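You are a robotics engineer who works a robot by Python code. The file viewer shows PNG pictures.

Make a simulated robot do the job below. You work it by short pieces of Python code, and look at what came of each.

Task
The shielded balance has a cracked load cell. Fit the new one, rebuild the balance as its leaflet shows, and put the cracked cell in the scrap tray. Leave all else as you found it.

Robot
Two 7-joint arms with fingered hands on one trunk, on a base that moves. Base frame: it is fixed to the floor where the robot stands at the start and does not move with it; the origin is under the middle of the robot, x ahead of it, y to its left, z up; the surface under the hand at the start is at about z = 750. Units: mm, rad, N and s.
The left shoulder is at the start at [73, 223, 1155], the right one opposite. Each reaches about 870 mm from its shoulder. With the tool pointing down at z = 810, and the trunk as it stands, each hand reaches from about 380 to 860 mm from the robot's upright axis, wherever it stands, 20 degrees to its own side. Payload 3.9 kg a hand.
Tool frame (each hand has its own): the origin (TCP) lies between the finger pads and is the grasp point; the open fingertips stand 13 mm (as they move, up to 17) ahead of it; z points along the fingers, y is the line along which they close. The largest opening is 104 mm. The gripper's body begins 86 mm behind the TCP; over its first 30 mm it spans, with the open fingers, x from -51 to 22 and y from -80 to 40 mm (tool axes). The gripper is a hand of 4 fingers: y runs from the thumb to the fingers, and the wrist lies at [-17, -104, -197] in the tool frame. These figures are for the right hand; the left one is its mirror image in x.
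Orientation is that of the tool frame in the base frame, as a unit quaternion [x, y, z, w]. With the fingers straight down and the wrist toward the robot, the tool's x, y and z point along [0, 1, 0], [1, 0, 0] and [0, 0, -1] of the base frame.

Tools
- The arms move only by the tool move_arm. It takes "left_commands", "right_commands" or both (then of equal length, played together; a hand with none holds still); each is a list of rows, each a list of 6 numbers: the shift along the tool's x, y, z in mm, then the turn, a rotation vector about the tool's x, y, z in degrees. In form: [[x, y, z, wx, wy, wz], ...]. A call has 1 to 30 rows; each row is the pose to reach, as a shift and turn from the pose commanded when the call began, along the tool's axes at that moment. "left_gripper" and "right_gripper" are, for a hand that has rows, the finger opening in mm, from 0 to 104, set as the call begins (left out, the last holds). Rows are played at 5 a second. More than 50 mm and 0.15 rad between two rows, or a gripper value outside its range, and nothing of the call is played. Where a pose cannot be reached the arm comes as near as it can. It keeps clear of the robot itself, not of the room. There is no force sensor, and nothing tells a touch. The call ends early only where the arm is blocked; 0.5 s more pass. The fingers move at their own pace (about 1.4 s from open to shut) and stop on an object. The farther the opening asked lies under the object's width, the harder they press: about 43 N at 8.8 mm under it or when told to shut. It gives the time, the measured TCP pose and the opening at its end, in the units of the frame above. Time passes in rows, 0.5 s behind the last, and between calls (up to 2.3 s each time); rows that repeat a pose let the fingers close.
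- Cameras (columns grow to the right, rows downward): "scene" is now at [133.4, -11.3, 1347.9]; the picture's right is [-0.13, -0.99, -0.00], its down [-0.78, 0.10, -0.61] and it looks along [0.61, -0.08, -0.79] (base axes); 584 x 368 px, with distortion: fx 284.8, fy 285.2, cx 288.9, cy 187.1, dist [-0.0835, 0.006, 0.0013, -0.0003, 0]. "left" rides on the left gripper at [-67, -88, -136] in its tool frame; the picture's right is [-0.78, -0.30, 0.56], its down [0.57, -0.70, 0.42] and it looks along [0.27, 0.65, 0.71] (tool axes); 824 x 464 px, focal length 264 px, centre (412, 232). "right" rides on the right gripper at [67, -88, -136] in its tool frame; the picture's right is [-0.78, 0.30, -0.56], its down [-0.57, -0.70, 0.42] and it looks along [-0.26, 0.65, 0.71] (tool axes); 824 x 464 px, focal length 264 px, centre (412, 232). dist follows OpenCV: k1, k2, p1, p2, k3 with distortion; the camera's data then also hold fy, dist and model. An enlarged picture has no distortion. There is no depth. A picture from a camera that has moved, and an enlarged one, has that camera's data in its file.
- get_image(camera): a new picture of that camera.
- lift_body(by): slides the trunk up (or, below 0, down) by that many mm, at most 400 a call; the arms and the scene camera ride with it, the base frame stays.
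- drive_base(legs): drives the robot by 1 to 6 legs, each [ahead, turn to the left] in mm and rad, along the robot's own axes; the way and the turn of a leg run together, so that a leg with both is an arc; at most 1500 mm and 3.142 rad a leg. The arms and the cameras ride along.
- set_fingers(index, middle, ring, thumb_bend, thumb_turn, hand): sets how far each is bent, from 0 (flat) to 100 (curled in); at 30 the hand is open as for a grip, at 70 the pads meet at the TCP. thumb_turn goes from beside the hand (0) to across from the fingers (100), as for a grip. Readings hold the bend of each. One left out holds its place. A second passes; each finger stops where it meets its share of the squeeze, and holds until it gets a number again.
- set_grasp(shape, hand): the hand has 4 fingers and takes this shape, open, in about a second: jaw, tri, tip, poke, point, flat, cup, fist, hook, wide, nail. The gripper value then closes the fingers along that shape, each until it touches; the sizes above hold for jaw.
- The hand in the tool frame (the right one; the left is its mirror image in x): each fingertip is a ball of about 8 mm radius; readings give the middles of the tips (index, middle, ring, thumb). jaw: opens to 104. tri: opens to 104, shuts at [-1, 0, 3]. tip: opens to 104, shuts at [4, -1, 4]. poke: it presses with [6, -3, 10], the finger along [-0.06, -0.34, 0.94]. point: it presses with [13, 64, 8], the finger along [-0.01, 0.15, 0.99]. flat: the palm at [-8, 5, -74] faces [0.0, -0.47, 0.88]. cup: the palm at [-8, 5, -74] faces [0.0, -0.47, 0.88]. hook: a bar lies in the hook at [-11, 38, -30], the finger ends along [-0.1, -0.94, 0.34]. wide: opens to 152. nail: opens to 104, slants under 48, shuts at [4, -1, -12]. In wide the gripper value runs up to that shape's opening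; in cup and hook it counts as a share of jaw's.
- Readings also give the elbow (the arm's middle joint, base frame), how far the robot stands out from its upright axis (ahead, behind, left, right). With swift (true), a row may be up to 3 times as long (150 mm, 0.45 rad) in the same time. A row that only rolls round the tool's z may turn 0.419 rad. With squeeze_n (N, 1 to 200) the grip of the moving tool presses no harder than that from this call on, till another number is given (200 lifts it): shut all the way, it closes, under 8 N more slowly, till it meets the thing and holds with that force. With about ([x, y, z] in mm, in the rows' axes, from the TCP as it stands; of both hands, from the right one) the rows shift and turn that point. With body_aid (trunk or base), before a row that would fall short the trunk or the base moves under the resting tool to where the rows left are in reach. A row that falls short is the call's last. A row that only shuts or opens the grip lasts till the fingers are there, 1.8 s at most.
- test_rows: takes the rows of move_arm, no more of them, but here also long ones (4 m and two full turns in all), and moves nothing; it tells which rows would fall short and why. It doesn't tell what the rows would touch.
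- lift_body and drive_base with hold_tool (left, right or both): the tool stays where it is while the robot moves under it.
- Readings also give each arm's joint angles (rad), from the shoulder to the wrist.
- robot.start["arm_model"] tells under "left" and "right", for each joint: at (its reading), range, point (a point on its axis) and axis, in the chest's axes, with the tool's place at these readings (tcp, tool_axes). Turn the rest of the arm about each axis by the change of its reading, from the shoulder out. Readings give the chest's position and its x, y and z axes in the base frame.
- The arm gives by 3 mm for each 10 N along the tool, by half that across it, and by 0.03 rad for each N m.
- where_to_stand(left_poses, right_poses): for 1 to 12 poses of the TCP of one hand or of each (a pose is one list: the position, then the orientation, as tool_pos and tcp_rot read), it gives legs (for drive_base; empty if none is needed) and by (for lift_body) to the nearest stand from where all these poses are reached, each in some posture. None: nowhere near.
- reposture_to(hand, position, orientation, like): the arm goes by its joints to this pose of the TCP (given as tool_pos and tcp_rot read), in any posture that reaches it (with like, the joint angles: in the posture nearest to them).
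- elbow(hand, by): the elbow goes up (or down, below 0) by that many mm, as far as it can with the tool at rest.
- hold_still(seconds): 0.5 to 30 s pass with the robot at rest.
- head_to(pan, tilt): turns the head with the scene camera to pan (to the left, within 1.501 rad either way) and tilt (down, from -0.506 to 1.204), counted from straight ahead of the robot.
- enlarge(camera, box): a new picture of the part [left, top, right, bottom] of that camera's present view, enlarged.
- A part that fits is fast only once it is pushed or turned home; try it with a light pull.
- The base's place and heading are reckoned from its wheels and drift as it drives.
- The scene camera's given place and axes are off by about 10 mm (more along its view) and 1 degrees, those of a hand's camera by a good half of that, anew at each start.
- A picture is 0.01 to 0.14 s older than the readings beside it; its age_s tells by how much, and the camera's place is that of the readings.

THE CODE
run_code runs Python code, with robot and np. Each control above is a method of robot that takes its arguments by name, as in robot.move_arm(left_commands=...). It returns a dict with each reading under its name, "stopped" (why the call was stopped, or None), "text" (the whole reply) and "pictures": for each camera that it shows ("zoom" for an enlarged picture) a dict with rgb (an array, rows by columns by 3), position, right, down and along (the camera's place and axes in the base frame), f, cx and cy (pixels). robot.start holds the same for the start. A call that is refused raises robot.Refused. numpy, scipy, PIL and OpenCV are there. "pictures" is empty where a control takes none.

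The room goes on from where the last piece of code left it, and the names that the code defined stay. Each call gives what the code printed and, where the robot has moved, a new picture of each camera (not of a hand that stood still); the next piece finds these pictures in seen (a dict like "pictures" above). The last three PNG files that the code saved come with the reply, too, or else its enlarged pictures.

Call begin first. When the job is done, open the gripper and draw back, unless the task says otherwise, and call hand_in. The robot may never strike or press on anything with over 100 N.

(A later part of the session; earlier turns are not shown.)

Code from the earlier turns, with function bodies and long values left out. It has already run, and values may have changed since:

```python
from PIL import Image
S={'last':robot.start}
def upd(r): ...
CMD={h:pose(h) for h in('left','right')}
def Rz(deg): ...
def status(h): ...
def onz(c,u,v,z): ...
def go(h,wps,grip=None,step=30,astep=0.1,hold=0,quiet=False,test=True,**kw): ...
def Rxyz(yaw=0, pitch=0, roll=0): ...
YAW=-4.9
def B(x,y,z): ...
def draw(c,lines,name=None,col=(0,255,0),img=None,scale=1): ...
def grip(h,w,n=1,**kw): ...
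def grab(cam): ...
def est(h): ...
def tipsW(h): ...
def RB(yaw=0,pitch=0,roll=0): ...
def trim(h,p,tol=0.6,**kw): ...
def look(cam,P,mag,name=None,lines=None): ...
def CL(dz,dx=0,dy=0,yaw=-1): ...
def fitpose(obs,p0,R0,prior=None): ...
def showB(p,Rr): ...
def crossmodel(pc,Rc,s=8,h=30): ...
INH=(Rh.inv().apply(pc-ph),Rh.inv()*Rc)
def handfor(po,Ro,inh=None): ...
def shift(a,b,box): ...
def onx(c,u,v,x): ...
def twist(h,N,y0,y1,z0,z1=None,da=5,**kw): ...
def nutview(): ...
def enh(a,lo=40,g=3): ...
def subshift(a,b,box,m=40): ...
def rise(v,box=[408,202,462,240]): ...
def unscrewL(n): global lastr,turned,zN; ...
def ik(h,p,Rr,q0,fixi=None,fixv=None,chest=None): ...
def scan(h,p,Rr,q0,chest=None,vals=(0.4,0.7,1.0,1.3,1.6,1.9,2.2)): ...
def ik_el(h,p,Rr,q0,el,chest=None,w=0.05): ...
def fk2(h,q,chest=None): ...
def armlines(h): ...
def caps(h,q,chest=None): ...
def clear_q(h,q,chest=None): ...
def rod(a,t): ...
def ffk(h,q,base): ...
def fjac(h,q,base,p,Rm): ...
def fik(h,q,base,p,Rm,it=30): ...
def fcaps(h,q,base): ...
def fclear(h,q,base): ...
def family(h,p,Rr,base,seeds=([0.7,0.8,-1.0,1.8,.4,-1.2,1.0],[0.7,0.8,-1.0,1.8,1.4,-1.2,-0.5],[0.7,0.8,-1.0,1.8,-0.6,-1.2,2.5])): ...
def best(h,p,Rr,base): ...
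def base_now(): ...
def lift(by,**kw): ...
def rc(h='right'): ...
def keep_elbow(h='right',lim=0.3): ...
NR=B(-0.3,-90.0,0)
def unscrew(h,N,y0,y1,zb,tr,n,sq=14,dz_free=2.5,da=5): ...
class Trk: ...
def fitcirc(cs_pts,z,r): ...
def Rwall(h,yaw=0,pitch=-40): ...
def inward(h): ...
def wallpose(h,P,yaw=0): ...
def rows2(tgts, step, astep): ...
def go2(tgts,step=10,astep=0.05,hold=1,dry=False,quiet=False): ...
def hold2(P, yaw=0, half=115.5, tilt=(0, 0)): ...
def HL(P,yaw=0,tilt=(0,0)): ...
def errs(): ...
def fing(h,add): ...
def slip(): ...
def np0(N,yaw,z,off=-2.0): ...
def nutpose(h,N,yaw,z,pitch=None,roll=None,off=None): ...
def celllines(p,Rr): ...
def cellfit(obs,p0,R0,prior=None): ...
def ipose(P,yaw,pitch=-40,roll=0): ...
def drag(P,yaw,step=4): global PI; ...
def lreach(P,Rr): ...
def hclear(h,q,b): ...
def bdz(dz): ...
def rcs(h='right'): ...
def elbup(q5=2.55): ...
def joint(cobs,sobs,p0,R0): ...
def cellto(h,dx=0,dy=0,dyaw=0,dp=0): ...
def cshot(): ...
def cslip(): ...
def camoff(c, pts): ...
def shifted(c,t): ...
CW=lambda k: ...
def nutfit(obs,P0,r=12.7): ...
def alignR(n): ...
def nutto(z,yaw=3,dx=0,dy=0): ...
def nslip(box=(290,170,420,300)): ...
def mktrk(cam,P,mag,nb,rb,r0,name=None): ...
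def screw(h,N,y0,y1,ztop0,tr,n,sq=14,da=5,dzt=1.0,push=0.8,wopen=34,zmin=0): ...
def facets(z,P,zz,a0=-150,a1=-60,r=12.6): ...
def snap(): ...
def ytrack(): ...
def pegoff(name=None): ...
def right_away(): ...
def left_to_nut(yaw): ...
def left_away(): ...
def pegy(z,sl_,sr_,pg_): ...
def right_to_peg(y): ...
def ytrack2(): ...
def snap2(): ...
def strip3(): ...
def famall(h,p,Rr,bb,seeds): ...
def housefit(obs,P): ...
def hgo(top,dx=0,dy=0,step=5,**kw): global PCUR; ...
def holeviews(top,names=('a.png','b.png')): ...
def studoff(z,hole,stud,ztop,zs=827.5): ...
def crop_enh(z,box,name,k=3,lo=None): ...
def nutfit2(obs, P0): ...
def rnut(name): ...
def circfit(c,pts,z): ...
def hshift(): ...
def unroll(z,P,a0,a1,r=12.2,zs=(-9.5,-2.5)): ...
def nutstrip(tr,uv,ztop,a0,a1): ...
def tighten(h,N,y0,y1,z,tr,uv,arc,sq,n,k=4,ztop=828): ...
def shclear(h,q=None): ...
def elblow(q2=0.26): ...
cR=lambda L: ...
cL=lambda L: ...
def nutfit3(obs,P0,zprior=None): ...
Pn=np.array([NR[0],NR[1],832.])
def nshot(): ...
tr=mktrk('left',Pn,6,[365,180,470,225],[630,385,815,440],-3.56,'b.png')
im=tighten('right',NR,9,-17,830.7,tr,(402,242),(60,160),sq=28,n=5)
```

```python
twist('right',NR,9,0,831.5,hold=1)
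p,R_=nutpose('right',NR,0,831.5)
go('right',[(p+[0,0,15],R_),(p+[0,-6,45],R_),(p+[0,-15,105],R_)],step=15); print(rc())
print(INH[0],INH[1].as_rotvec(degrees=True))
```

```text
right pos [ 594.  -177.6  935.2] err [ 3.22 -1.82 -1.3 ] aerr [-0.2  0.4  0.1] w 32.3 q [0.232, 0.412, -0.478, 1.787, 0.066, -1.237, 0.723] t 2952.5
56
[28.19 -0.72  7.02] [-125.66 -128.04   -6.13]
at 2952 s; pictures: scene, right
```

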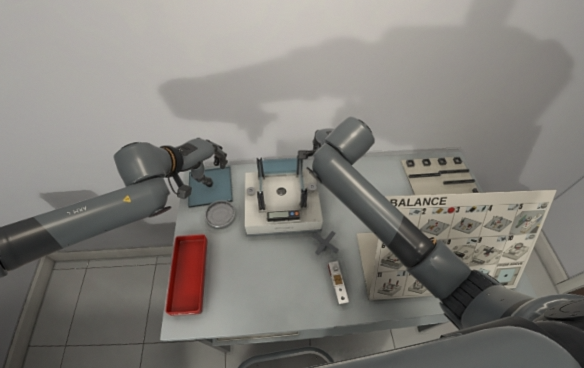

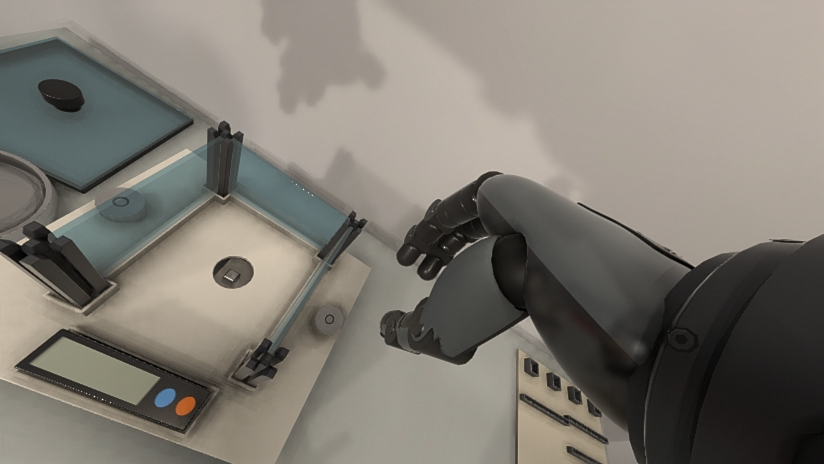

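```python
zp=look('right',B(0.7,2.3,808),6,'a.png')
zc=look('scene',[432,-168,770],6,'b.png')
zl=look('left',B(0,-40,830),2.5,'c.png')
print(S['chest position'], S['right_joint angles'])
```

```text
[0.7, 0.4, 1316.1] [0.232, 0.412, -0.478, 1.787, 0.066, -1.237, 0.723]
at 2952 s; pictures: a.png, b.png, c.png
```

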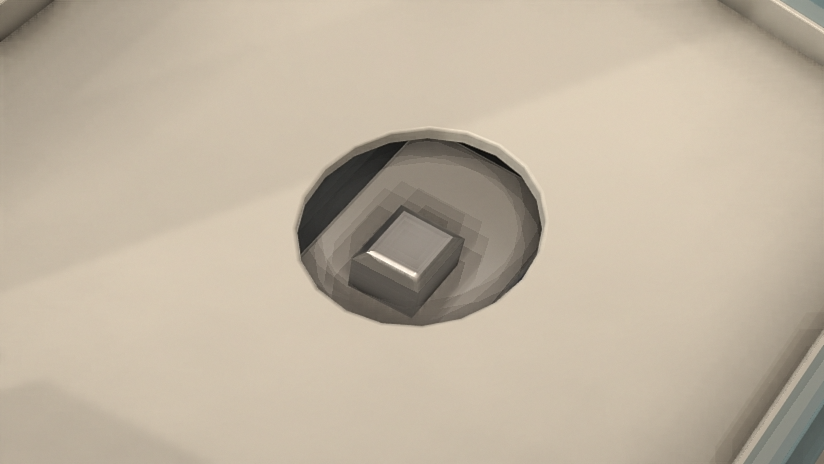

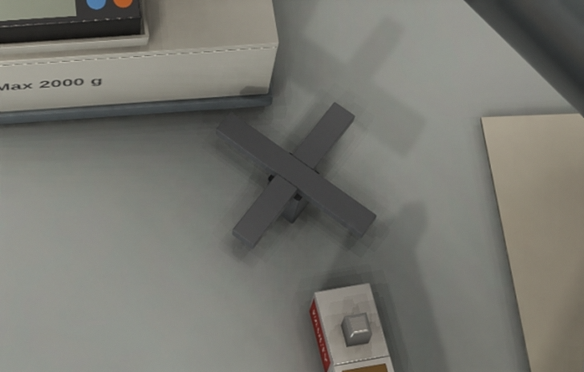

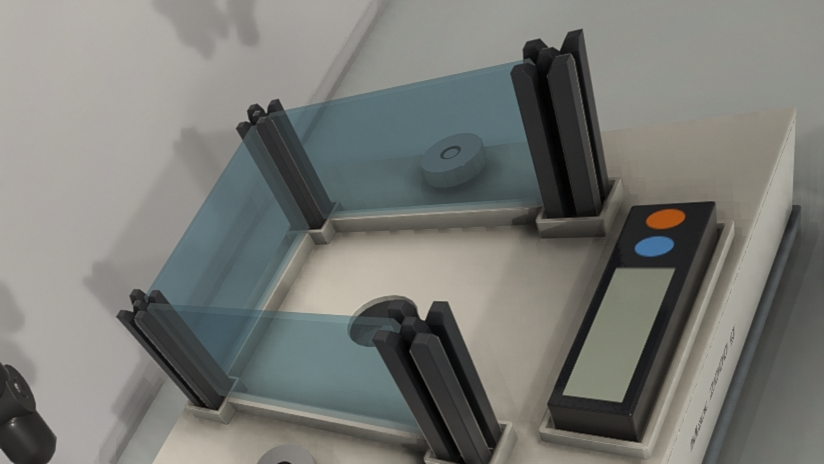

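```python
go('right',([600,-185,1000],Rxyz(0,5))); print(rc(),rcs())
for k in range(4):
    upd(robot.elbow(hand='right',by=30)); print(S['right_joint angles'],S['right_elbow'] if 'right_elbow' in S else '',rc())
```

```text
right pos [ 601.  -185.2 1000.4] err [ 1.  -0.2  0.4] aerr [-0.4  0.2  0.1] w 32.3 q [0.279, 0.466, -0.429, 1.908, 0.145, -1.319, 0.623] t 2953.5
78 [('upper', 164), ('elb', 91), ('fore', 78), ('barrel', 142), ('wrist', 128), ('palm', 136), ('cam', 172)]
[0.33, 0.634, -0.538, 1.929, 0.239, -1.272, 0.763] [192.0, -375.4, 1099.9] 81
[0.398, 0.782, -0.654, 1.944, 0.309, -1.222, 0.901] [200.2, -404.0, 1130.2] 87
[0.461, 0.88, -0.747, 1.957, 0.353, -1.182, 0.997] [212.5, -421.5, 1153.2] 92
[0.531, 0.963, -0.846, 1.967, 0.387, -1.138, 1.086] [219.2, -433.2, 1177.7] 97
at 2957 s; pictures: scene, right
```

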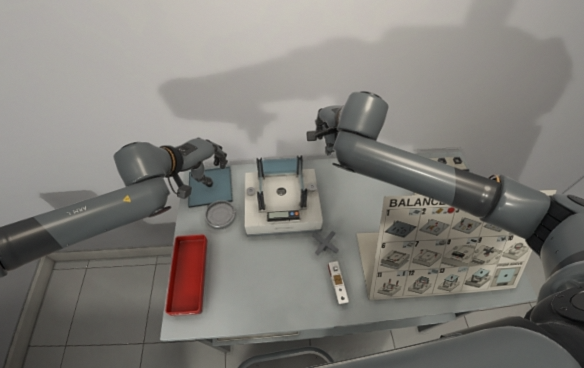

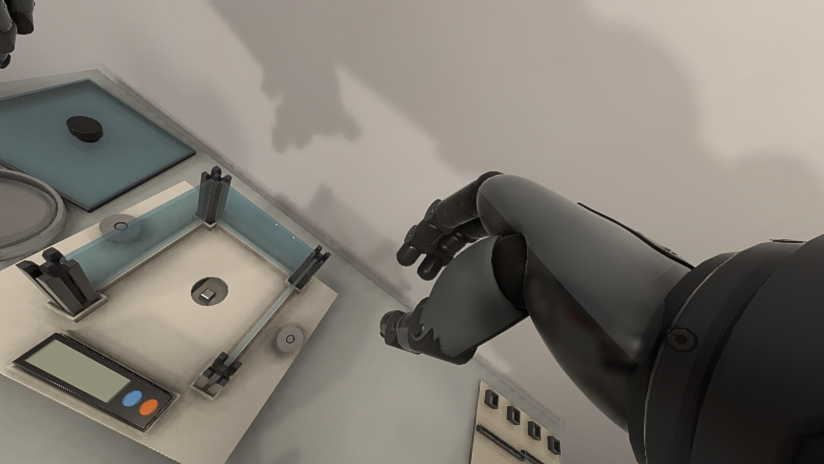

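```python
for k in range(2):
    upd(robot.elbow(hand='right',by=30))
print(S['right_joint angles'],rc())
for f in (0.25,0.5,0.75,1.0):
    go('right',(np.array([600,-185,1000])*(1-f)+f*np.array([620,-260,975]),Rxyz(55*f,5))); print(rc())
    assert rc()>50
```

```text
[0.752, 1.129, -1.124, 1.995, 0.452, -1.035, 1.288] 106
right pos [ 607.6 -205.1  994.6] err [ 2.6  -1.35  0.85] aerr [-0.2  0.2  0.1] w 32.3 q [0.756, 1.22, -1.136, 1.955, 0.595, -0.773, 1.016] t 2959.1
99
right pos [ 612.4 -222.7  986.2] err [ 2.4 -0.2 -1.3] aerr [-0.5 -0.   0.2] w 32.3 q [0.846, 1.288, -1.237, 1.89, 0.873, -0.541, 0.641] t 2960.1
103
right pos [ 616.3 -242.7  980.7] err [ 1.3  -1.45 -0.55] aerr [-0.4  0.2  0.2] w 32.3 q [0.984, 1.307, -1.33, 1.78, 1.473, -0.452, -0.04] t 2961.3
103
right pos [ 621.5 -263.   972.7] err [ 1.5 -3.  -2.3] aerr [-0.1 -0.1  0.5] w 32.3 q [0.93, 1.236, -1.164, 1.571, 1.944, -0.661, -0.728] t 2962.3
108
at 2962 s; pictures: scene, right
```

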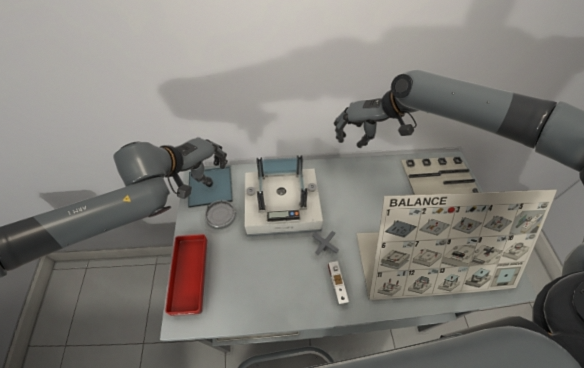

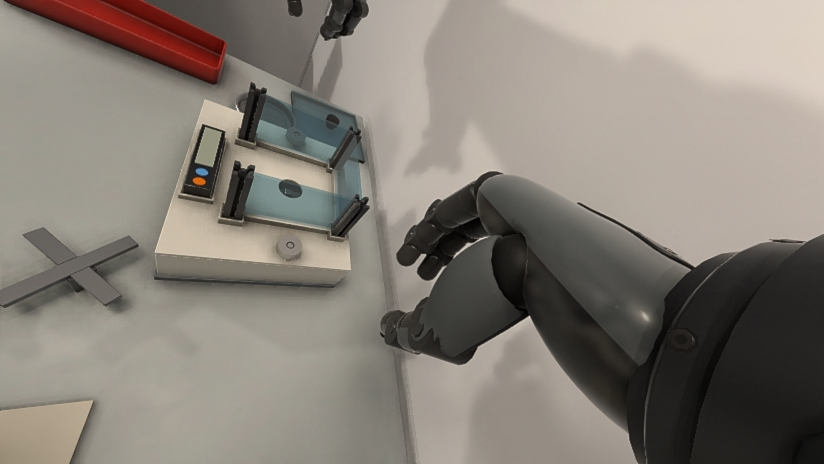

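```python
Pc=np.array([432,-168,780.]); Rc=Rz(YAW-45)
za=look('right',Pc,4,'a.png',crossmodel(Pc,Rc))
zb=look('scene',Pc,6,'b.png',crossmodel(Pc,Rc))
Image.fromarray(za['rgb']).save('c.png')
```

```text
at 2962 s; pictures: a.png, b.png, c.png
```

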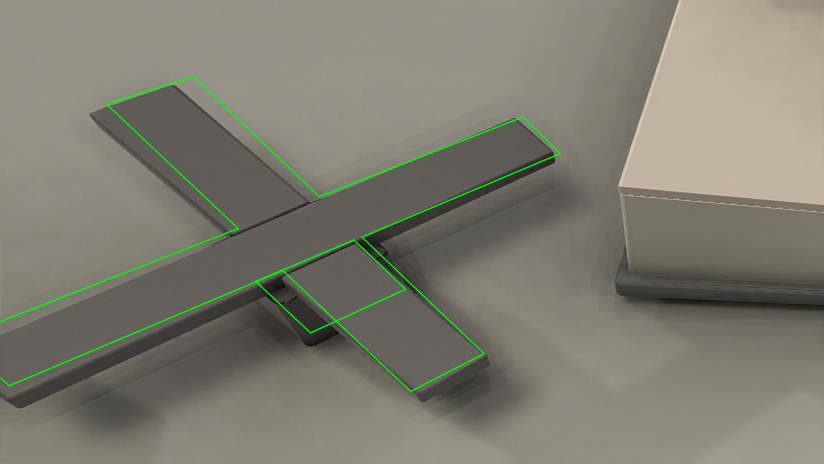

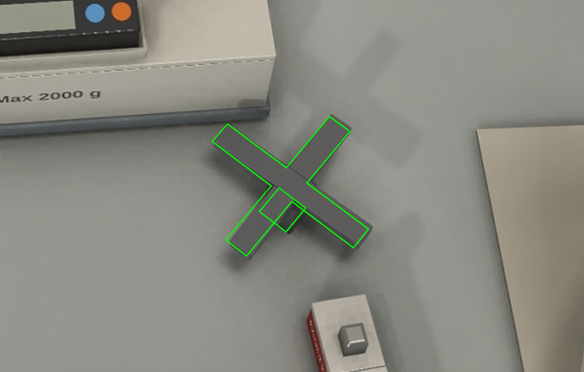

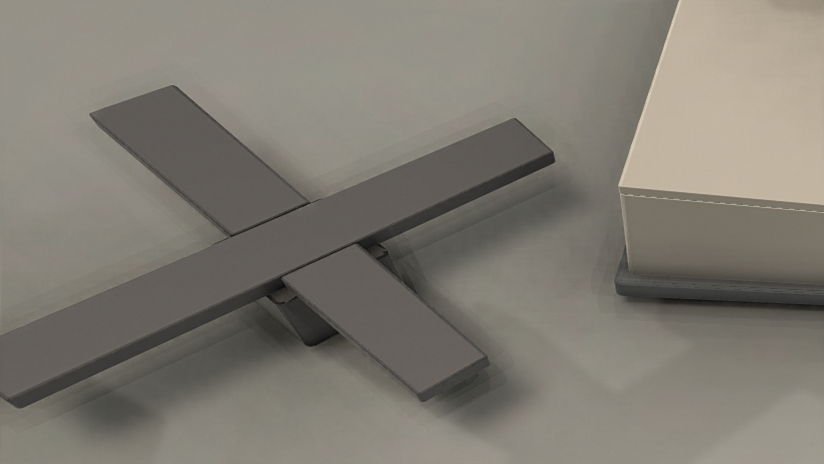

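```python
obs=[(za,(41,-6,0),486,356),(za,(41,6,0),0,0)]
# corner fit from the right camera
pts={'a':(90,113),'b':(175,86),'c':(517,118),'d':(554,152),'e':(486,356),'f':(418,394),'g':(17,400)}
for k,v in pts.items():
    P=onz(za,*v,780); print(k,P.round(1), Rc.inv().apply(P-Pc).round(1))
go('left',[([560,60,985],Rxyz(-45,8)),([440,-60,985],Rxyz(-48,5))],grip=26); print(rc('left'),shclear('left'))
go('left',[([415,-178,930],Rxyz(-50,3,-2)),([411,-185,850],Rxyz(-50,3,-2))]); print(rc('left'),shclear('left'))
```

```text
a [ 399.6 -142.8  780. ] [-40.2  -8.5   0. ]
b [ 408.3 -135.3  780. ] [-40.3   3.    0. ]
c [ 458.6 -137.4  780. ] [-6.3 40.   0. ]
d [ 466.1 -145.9  780. ] [ 5.  40.3  0. ]
e [ 463.4 -196.   780. ] [41.7  5.9  0. ]
f [ 454.9 -203.8  780. ] [42.2 -5.5  0. ]
g [ 406.  -201.7  780. ] [  9.  -41.6   0. ]
left pos [434.5 -59.8 982.4] err [-5.5  0.2 -2.6] aerr [ 0.2 -0.3 -0.1] w 24.6 q [0.838, 0.805, -1.391, 2.194, 0.356, -0.958, 0.939] t 2964.6
182 [('upper', 481), ('elb', 384), ('fore', 284), ('barrel', 279), ('wrist', 211), ('palm', 156), ('cam', 286)]
left pos [ 408.  -182.4  843.7] err [-3.   2.6 -6.3] aerr [ 0.3 -0.3 -0.1] w 24.6 q [0.759, 0.293, -1.557, 1.593, 0.173, -0.813, 1.018] t 2966.5
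61 [('upper', 357), ('elb', 267), ('fore', 204), ('barrel', 173), ('wrist', 120), ('palm', 74), ('cam', 209)]
at 2967 s; pictures: scene, left
```

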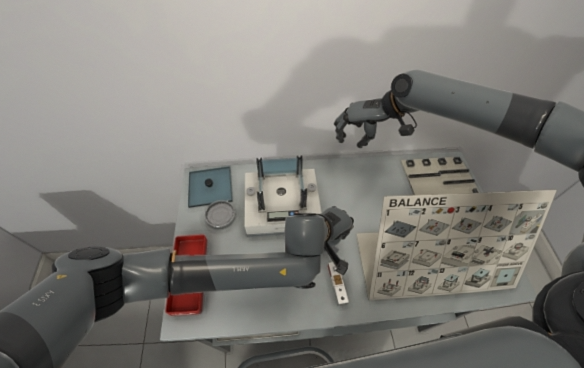

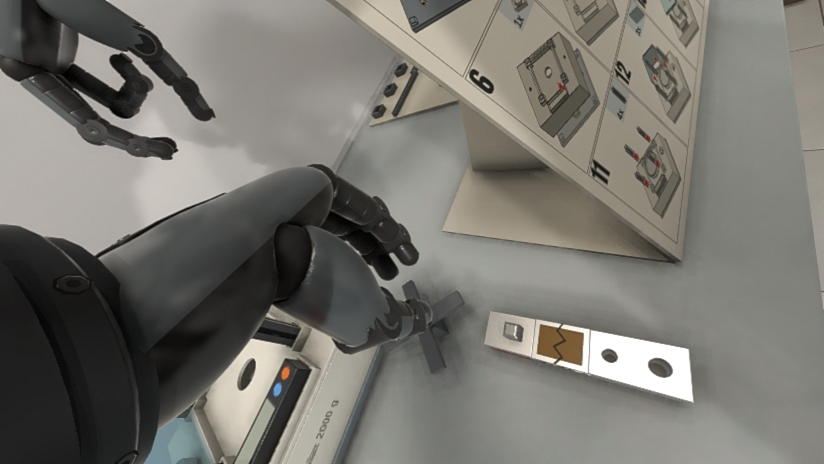

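```python
Pc=np.array([431.9,-169.4,780.]); Rc=Rz(-47.6)
Rg=Rxyz(-47.6,2,-1)
pg=Pc+Rc.apply([0,-26.5,0])
go('left',(pg+[0,0,28],Rg),hold=1); trim('left',pg+[0,0,25])
za=look('right',pg,3,'a.png',crossmodel(Pc,Rc)+[[t] for t in tipsW('left')])
zb=look('left',pg,3,'b.png',crossmodel(Pc,Rc)+[[t] for t in tipsW('left')])
print(np.array(tipsW('left')).round(1), rc('left'))
```

```text
left pos [ 409.9 -187.3  803.7] err [-2.43 -0.03 -4.3 ] aerr [ 0.3 -0.2 -0.3] w 24.6 q [0.703, 0.206, -1.569, 1.424, 0.106, -0.771, 1.045] t 2967.3
trim left over [ 0.59  0.55 -1.17]
[[ 420.8 -209.2  801.3]
 [ 435.  -194.6  801.4]
 [ 429.  -159.3  856.9]
 [ 399.  -171.4  799.5]] 68
at 2968 s; pictures: scene, left, a.png, b.png
```

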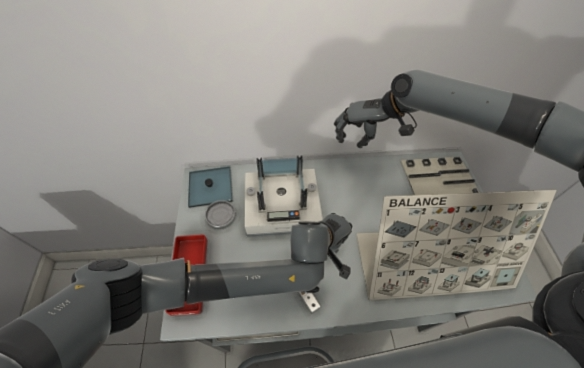

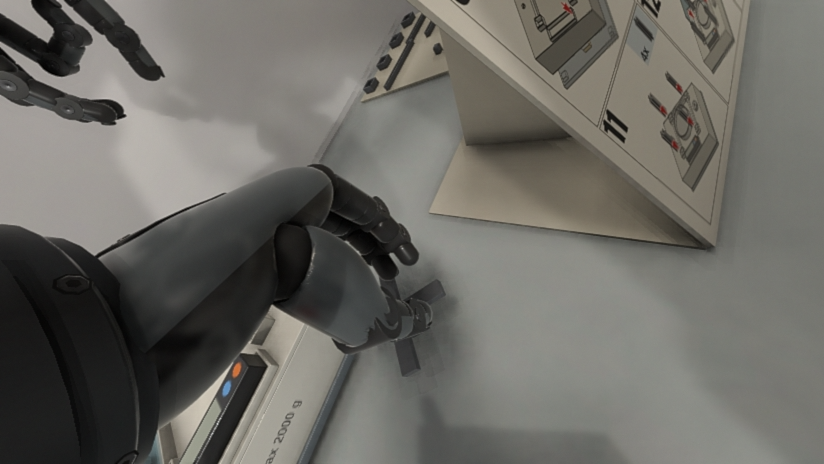

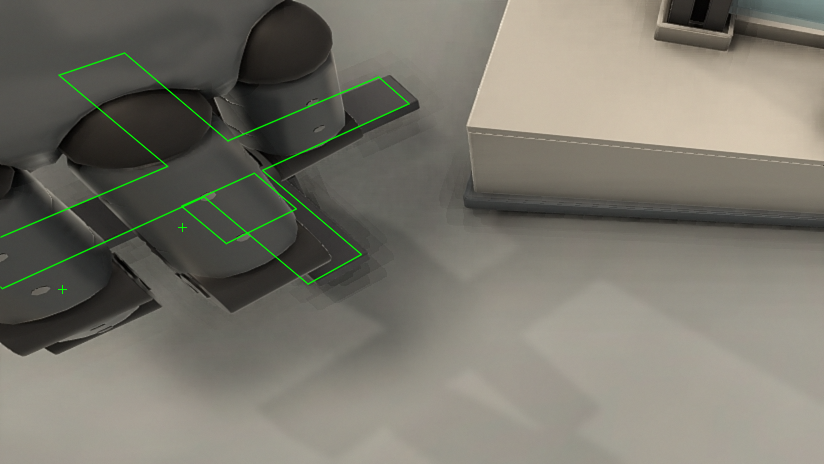

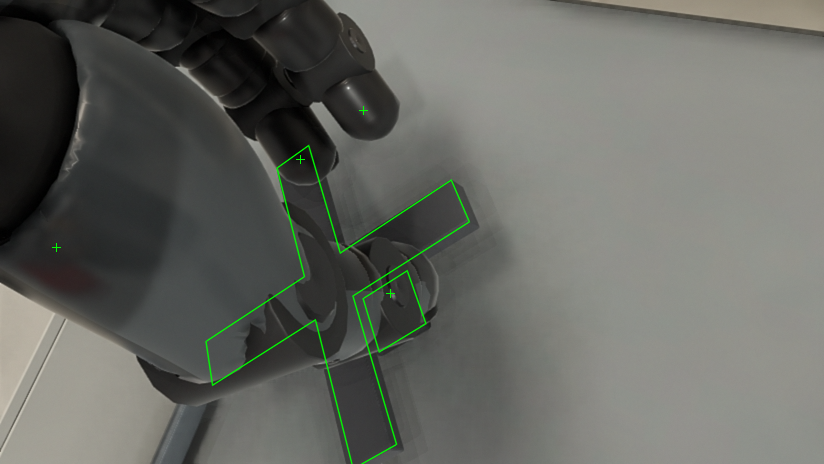

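```python
d=CMD['left'][0]-est('left')[0]
pg=Pc+Rc.apply([-0.5,-28.3,0])
go('left',(pg+d+[0,0,12],Rg),step=6,hold=1); 
zb=look('left',pg,4,'b.png',crossmodel(Pc,Rc)+[[t] for t in tipsW('left')])
go('left',(pg+d+[0,0,3.5],Rg),step=4,hold=1); print(est('left')[0]-pg)
za=look('right',pg,3,'a.png',crossmodel(Pc,Rc)+[[t] for t in tipsW('left')])
zb=look('left',pg,4,'c.png',crossmodel(Pc,Rc)+[[t] for t in tipsW('left')])
```

```text
left pos [ 409.3 -186.8  793.1] err [-3.45  1.71 -4.26] aerr [ 0.3 -0.2 -0.2] w 24.6 q [0.686, 0.19, -1.573, 1.384, 0.087, -0.745, 1.049] t 2969.2
left pos [ 410.2 -186.   784.7] err [-2.55  2.51 -4.16] aerr [ 0.3 -0.2 -0.2] w 24.6 q [0.675, 0.178, -1.574, 1.351, 0.077, -0.724, 1.051] t 2970.0
[-0.53  1.56  4.33]
at 2970 s; pictures: scene, left, b.png, a.png, c.png
```

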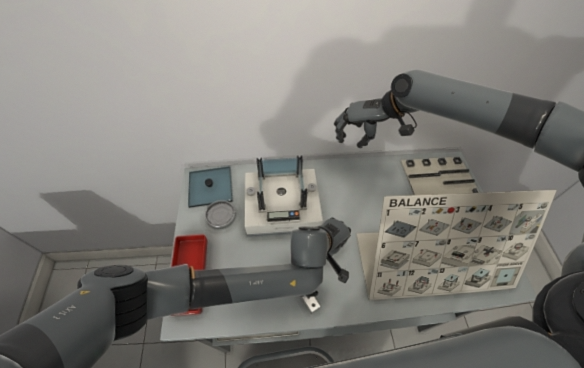

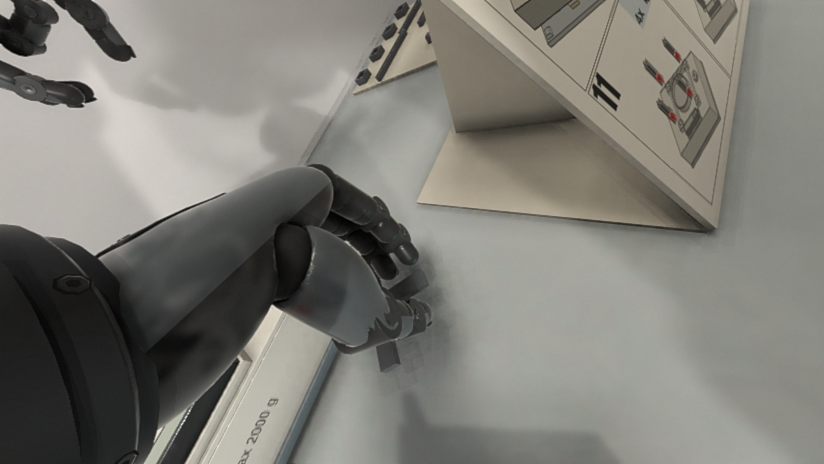

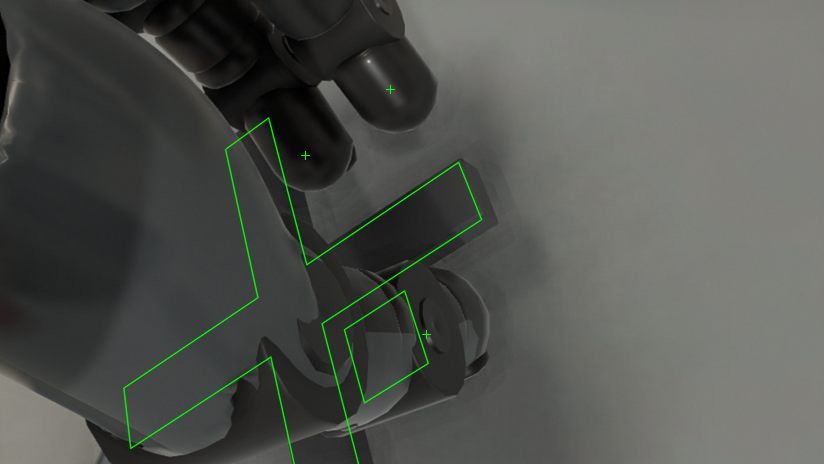

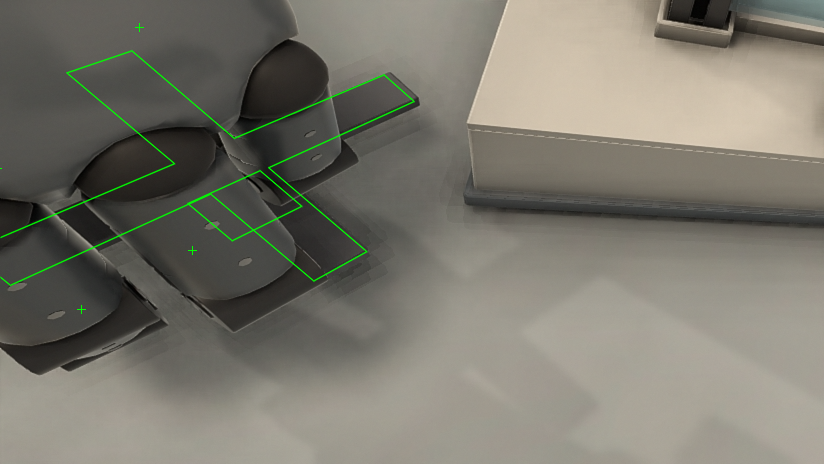

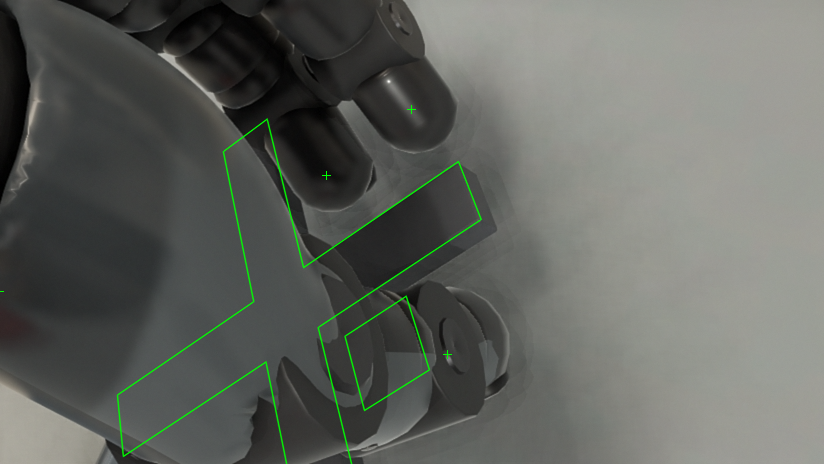

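```python
go('left',(CMD['left'][0]+[0,-1,-1.8],None),hold=1); print(est('left')[0]-pg)
grip('left',0,squeeze_n=13); grip('left',0,n=2); status('left')
zb=look('left',pg,4,'a.png',crossmodel(Pc,Rc)+[[t] for t in tipsW('left')])
go('left',(CMD['left'][0]+[0,0,15],None),step=4,hold=1)
zb=look('left',pg+[0,0,15],4,'b.png',crossmodel(Pc+[0,0,15],Rc))
za=look('right',Pc+[0,0,5],3,'c.png',crossmodel(Pc+[0,0,15],Rc))
```

```text
left pos [ 410.3 -188.9  782.6] err [-2.45  0.61 -4.46] aerr [ 0.3 -0.2 -0.2] w 24.6 q [0.674, 0.169, -1.574, 1.337, 0.075, -0.719, 1.052] t 2970.6
[-0.51 -0.82  2.78]
left pos [ 410.2 -188.9  782.8] err [-2.55  0.61 -4.26] aerr [ 0.3 -0.2 -0.2] w 8.5 q [0.674, 0.169, -1.574, 1.337, 0.073, -0.719, 1.052] t 2972.5
left pos [ 408.1 -188.   798.4] err [-4.65  1.51 -3.66] aerr [ 0.3 -0.2 -0.2] w 8.5 q [0.698, 0.197, -1.578, 1.405, 0.093, -0.759, 1.059] t 2973.7
at 2974 s; pictures: scene, left, a.png, b.png, c.png
```

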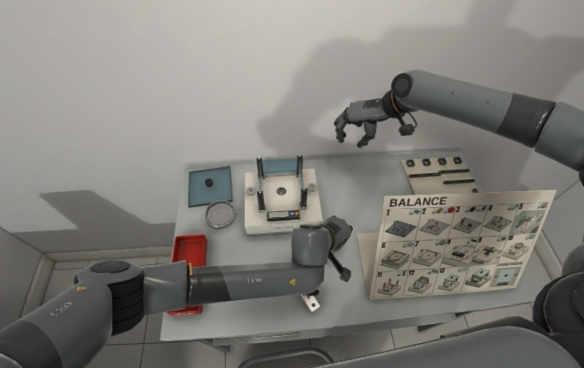

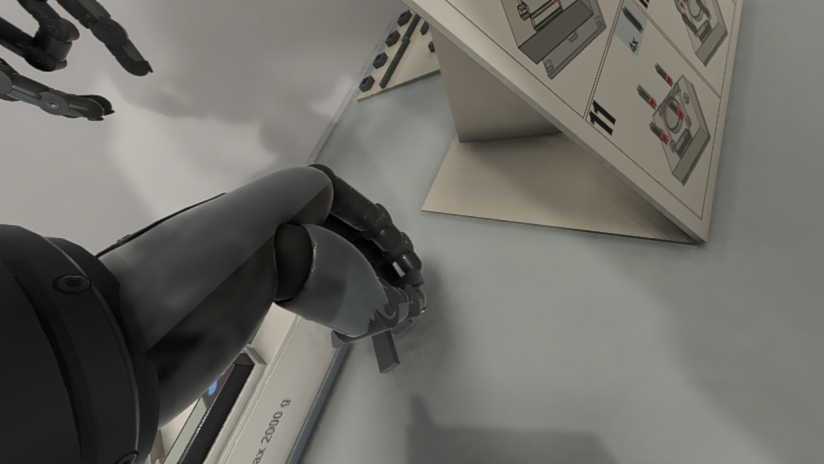

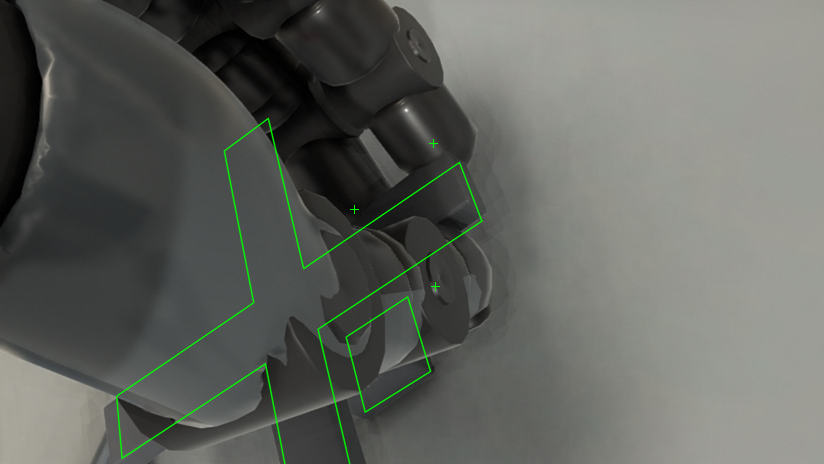

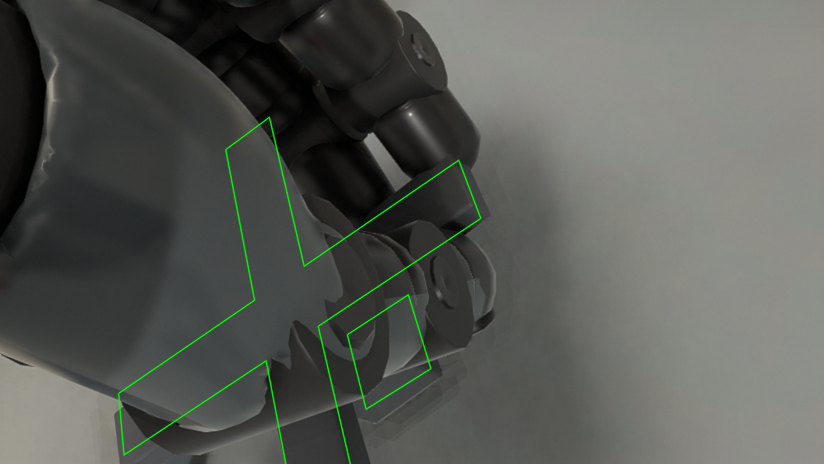

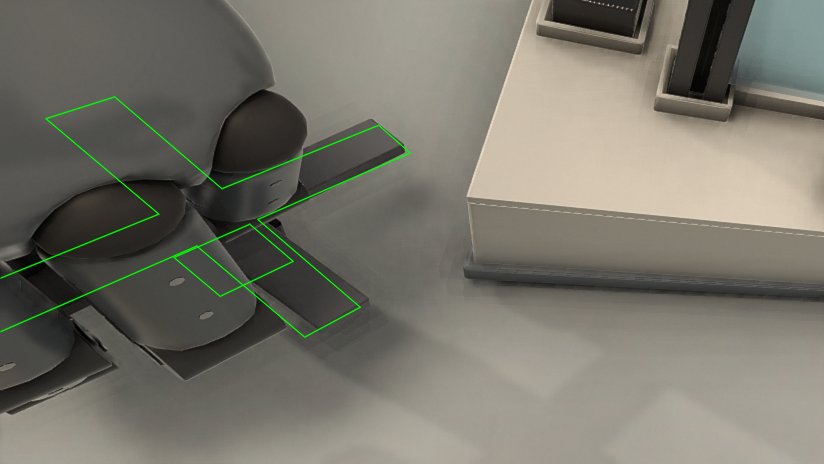

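```python
go('left',(CMD['left'][0]+[0,10,70],None),step=15)
go('left',([450,-115,890],RB(0,2,-1)),step=15,astep=0.08,hold=2); print(rc('left'),shclear('left'))
ph,Rh=est('left'); 
INH0=(np.array([28.3,0,2.8]),Rg.inv()*Rc)
pc=ph+Rh.apply(INH0[0]); Rcc=Rh*INH0[1]
za=look('right',pc,4,'a.png',crossmodel(pc,Rcc))
zb=look('left',pc,2.5,'b.png',crossmodel(pc,Rcc))
zs=look('scene',pc,5,'c.png',crossmodel(pc,Rcc))
```

```text
left pos [ 408.9 -178.5  866.9] err [-3.85  1.01 -5.16] aerr [ 0.3 -0.2 -0.2] w 8.5 q [0.77, 0.305, -1.525, 1.667, 0.19, -0.92, 1.021] t 2975.1
left pos [ 447.5 -111.7  885.8] err [-2.5  3.3 -4.2] aerr [ 0.4  0.1 -0. ] w 8.6 q [0.597, 0.257, -1.372, 1.688, -0.061, -1.419, 1.489] t 2977.5
90 [('upper', 365), ('elb', 280), ('fore', 230), ('barrel', 215), ('wrist', 144), ('palm', 64), ('cam', 199)]
at 2978 s; pictures: scene, left, a.png, b.png, c.png
```

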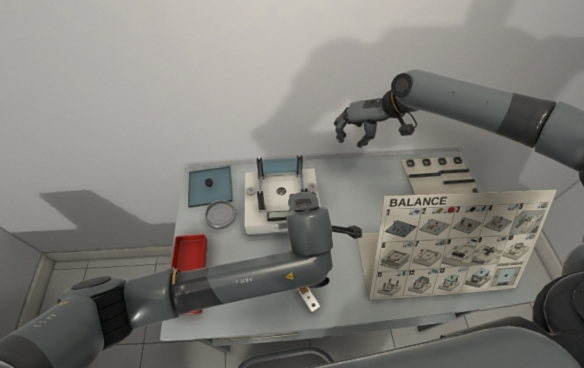

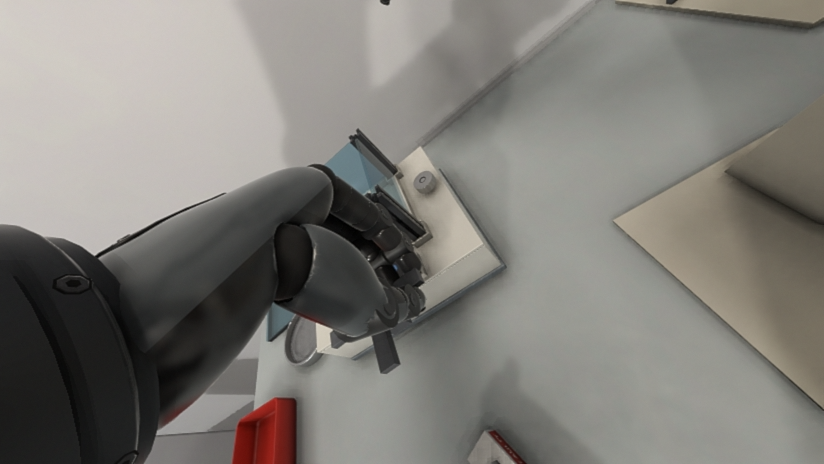

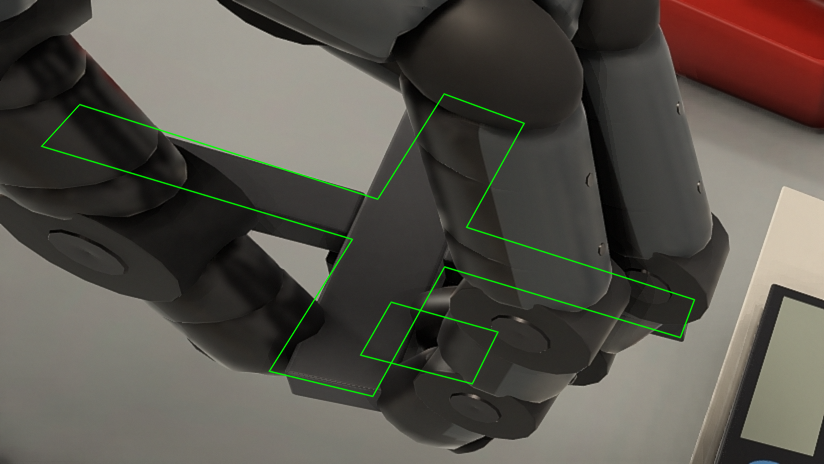

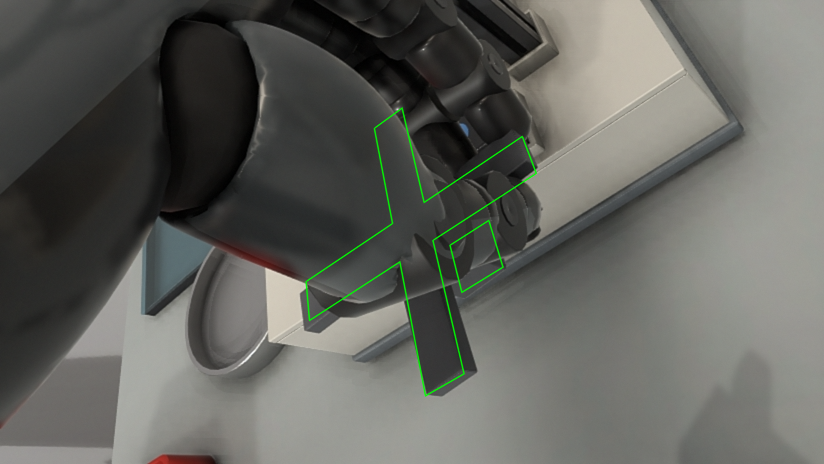

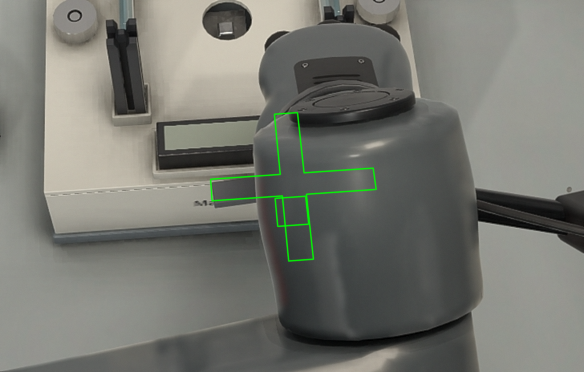

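```python
print(grab('right')['position'],grab('scene')['position'])
go('left',([480,-90,1060],RB(0,2,-1)),step=20,astep=0.08,hold=2); print(rc('left'),shclear('left'))
ph,Rh=est('left'); 
pc=ph+Rh.apply(INH0[0]); Rcc=Rh*INH0[1]
za=look('right',pc+[0,0,-10],3.5,'a.png')
zb=look('left',pc+[-15,0,-5],3.2,'b.png')
zs=look('scene',pc,5,'c.png')
```

```text
[ 510.09 -307.69 1105.27] [ 131.57  -15.51 1514.2 ]
left pos [ 477.7  -88.  1056.6] err [-2.3  2.  -3.4] aerr [ 0.4 -0.  -0. ] w 8.6 q [0.742, 0.295, -1.093, 2.002, 0.157, -1.752, 1.279] t 2979.9
196 [('upper', 358), ('elb', 299), ('fore', 306), ('barrel', 334), ('wrist', 272), ('palm', 211), ('cam', 310)]
at 2980 s; pictures: scene, left, a.png, b.png, c.png
```

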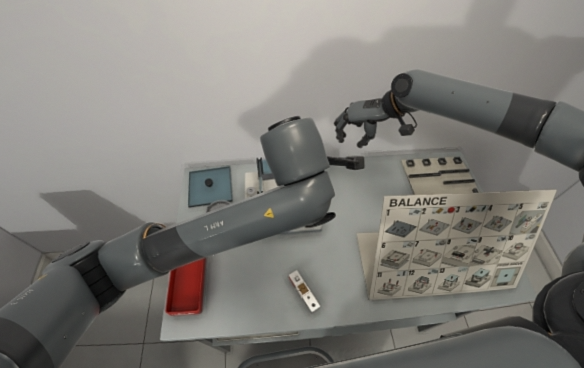

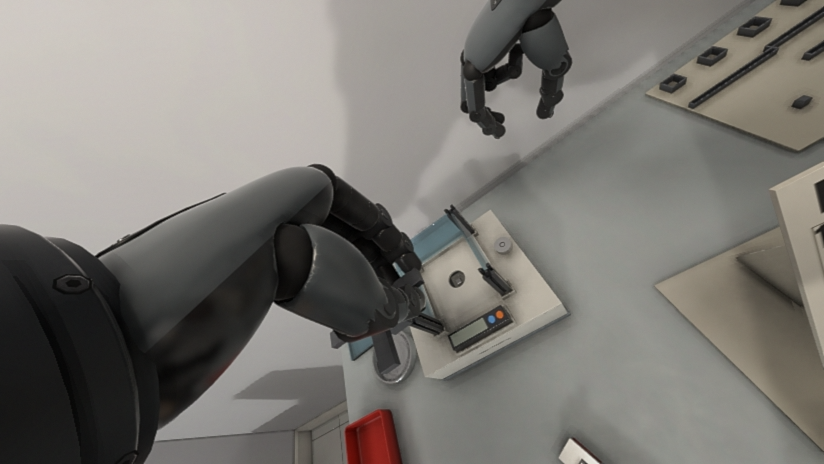

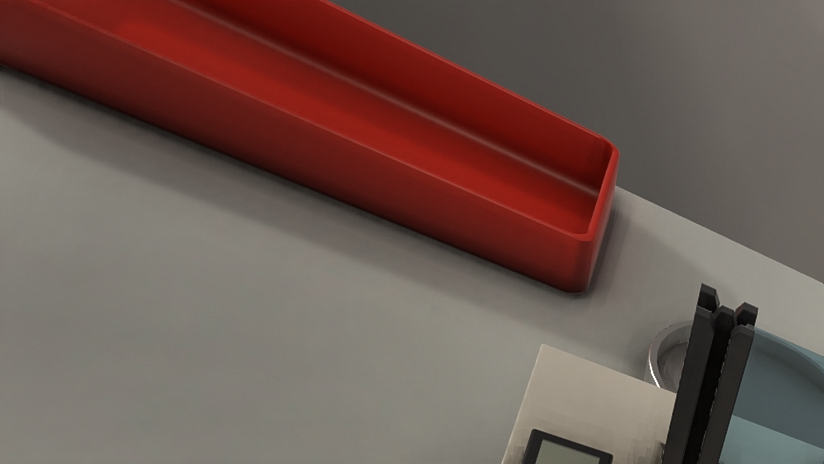

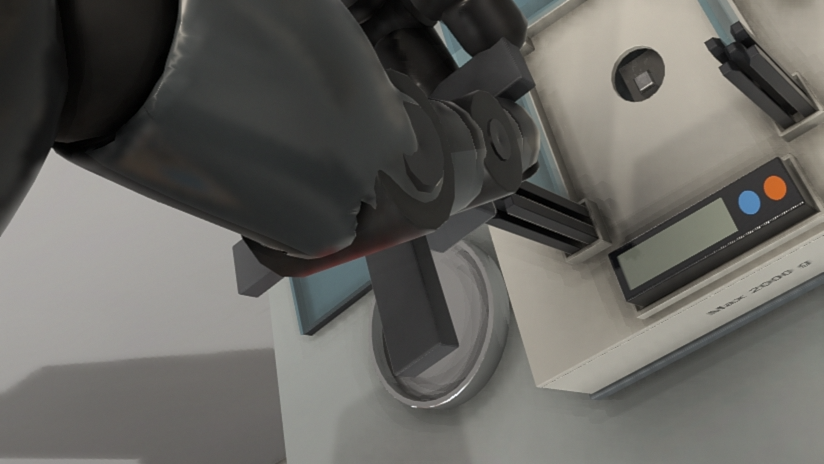

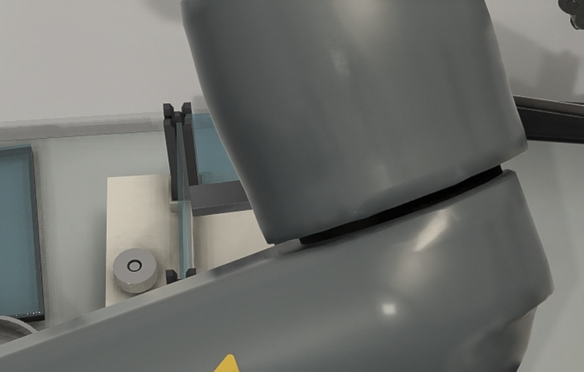

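```python
go('left',(B(0.7,-26,1005),RB(0,2,-1)),step=20,astep=0.08,hold=2); print(rc('left'),shclear('left'))
ph,Rh=est('left'); 
pc=ph+Rh.apply(INH0[0]); Rcc=Rh*INH0[1]
za=look('right',pc+[0,0,-10],5,'a.png')
zb=look('left',pc+[-15,0,-5],3.2,'b.png')
draw(za,crossmodel(pc,Rcc),'c.png');
```

```text
left pos [ 592.1  -97.6 1000.4] err [-3.65 -0.63 -4.6 ] aerr [ 0.4 -0.  -0.1] w 8.6 q [0.864, 0.246, -1.073, 1.541, 0.246, -1.398, 1.21] t 2982.0
158 [('upper', 345), ('elb', 263), ('fore', 234), ('barrel', 234), ('wrist', 194), ('palm', 157), ('cam', 221)]
at 2982 s; pictures: scene, left, a.png, b.png, c.png
```

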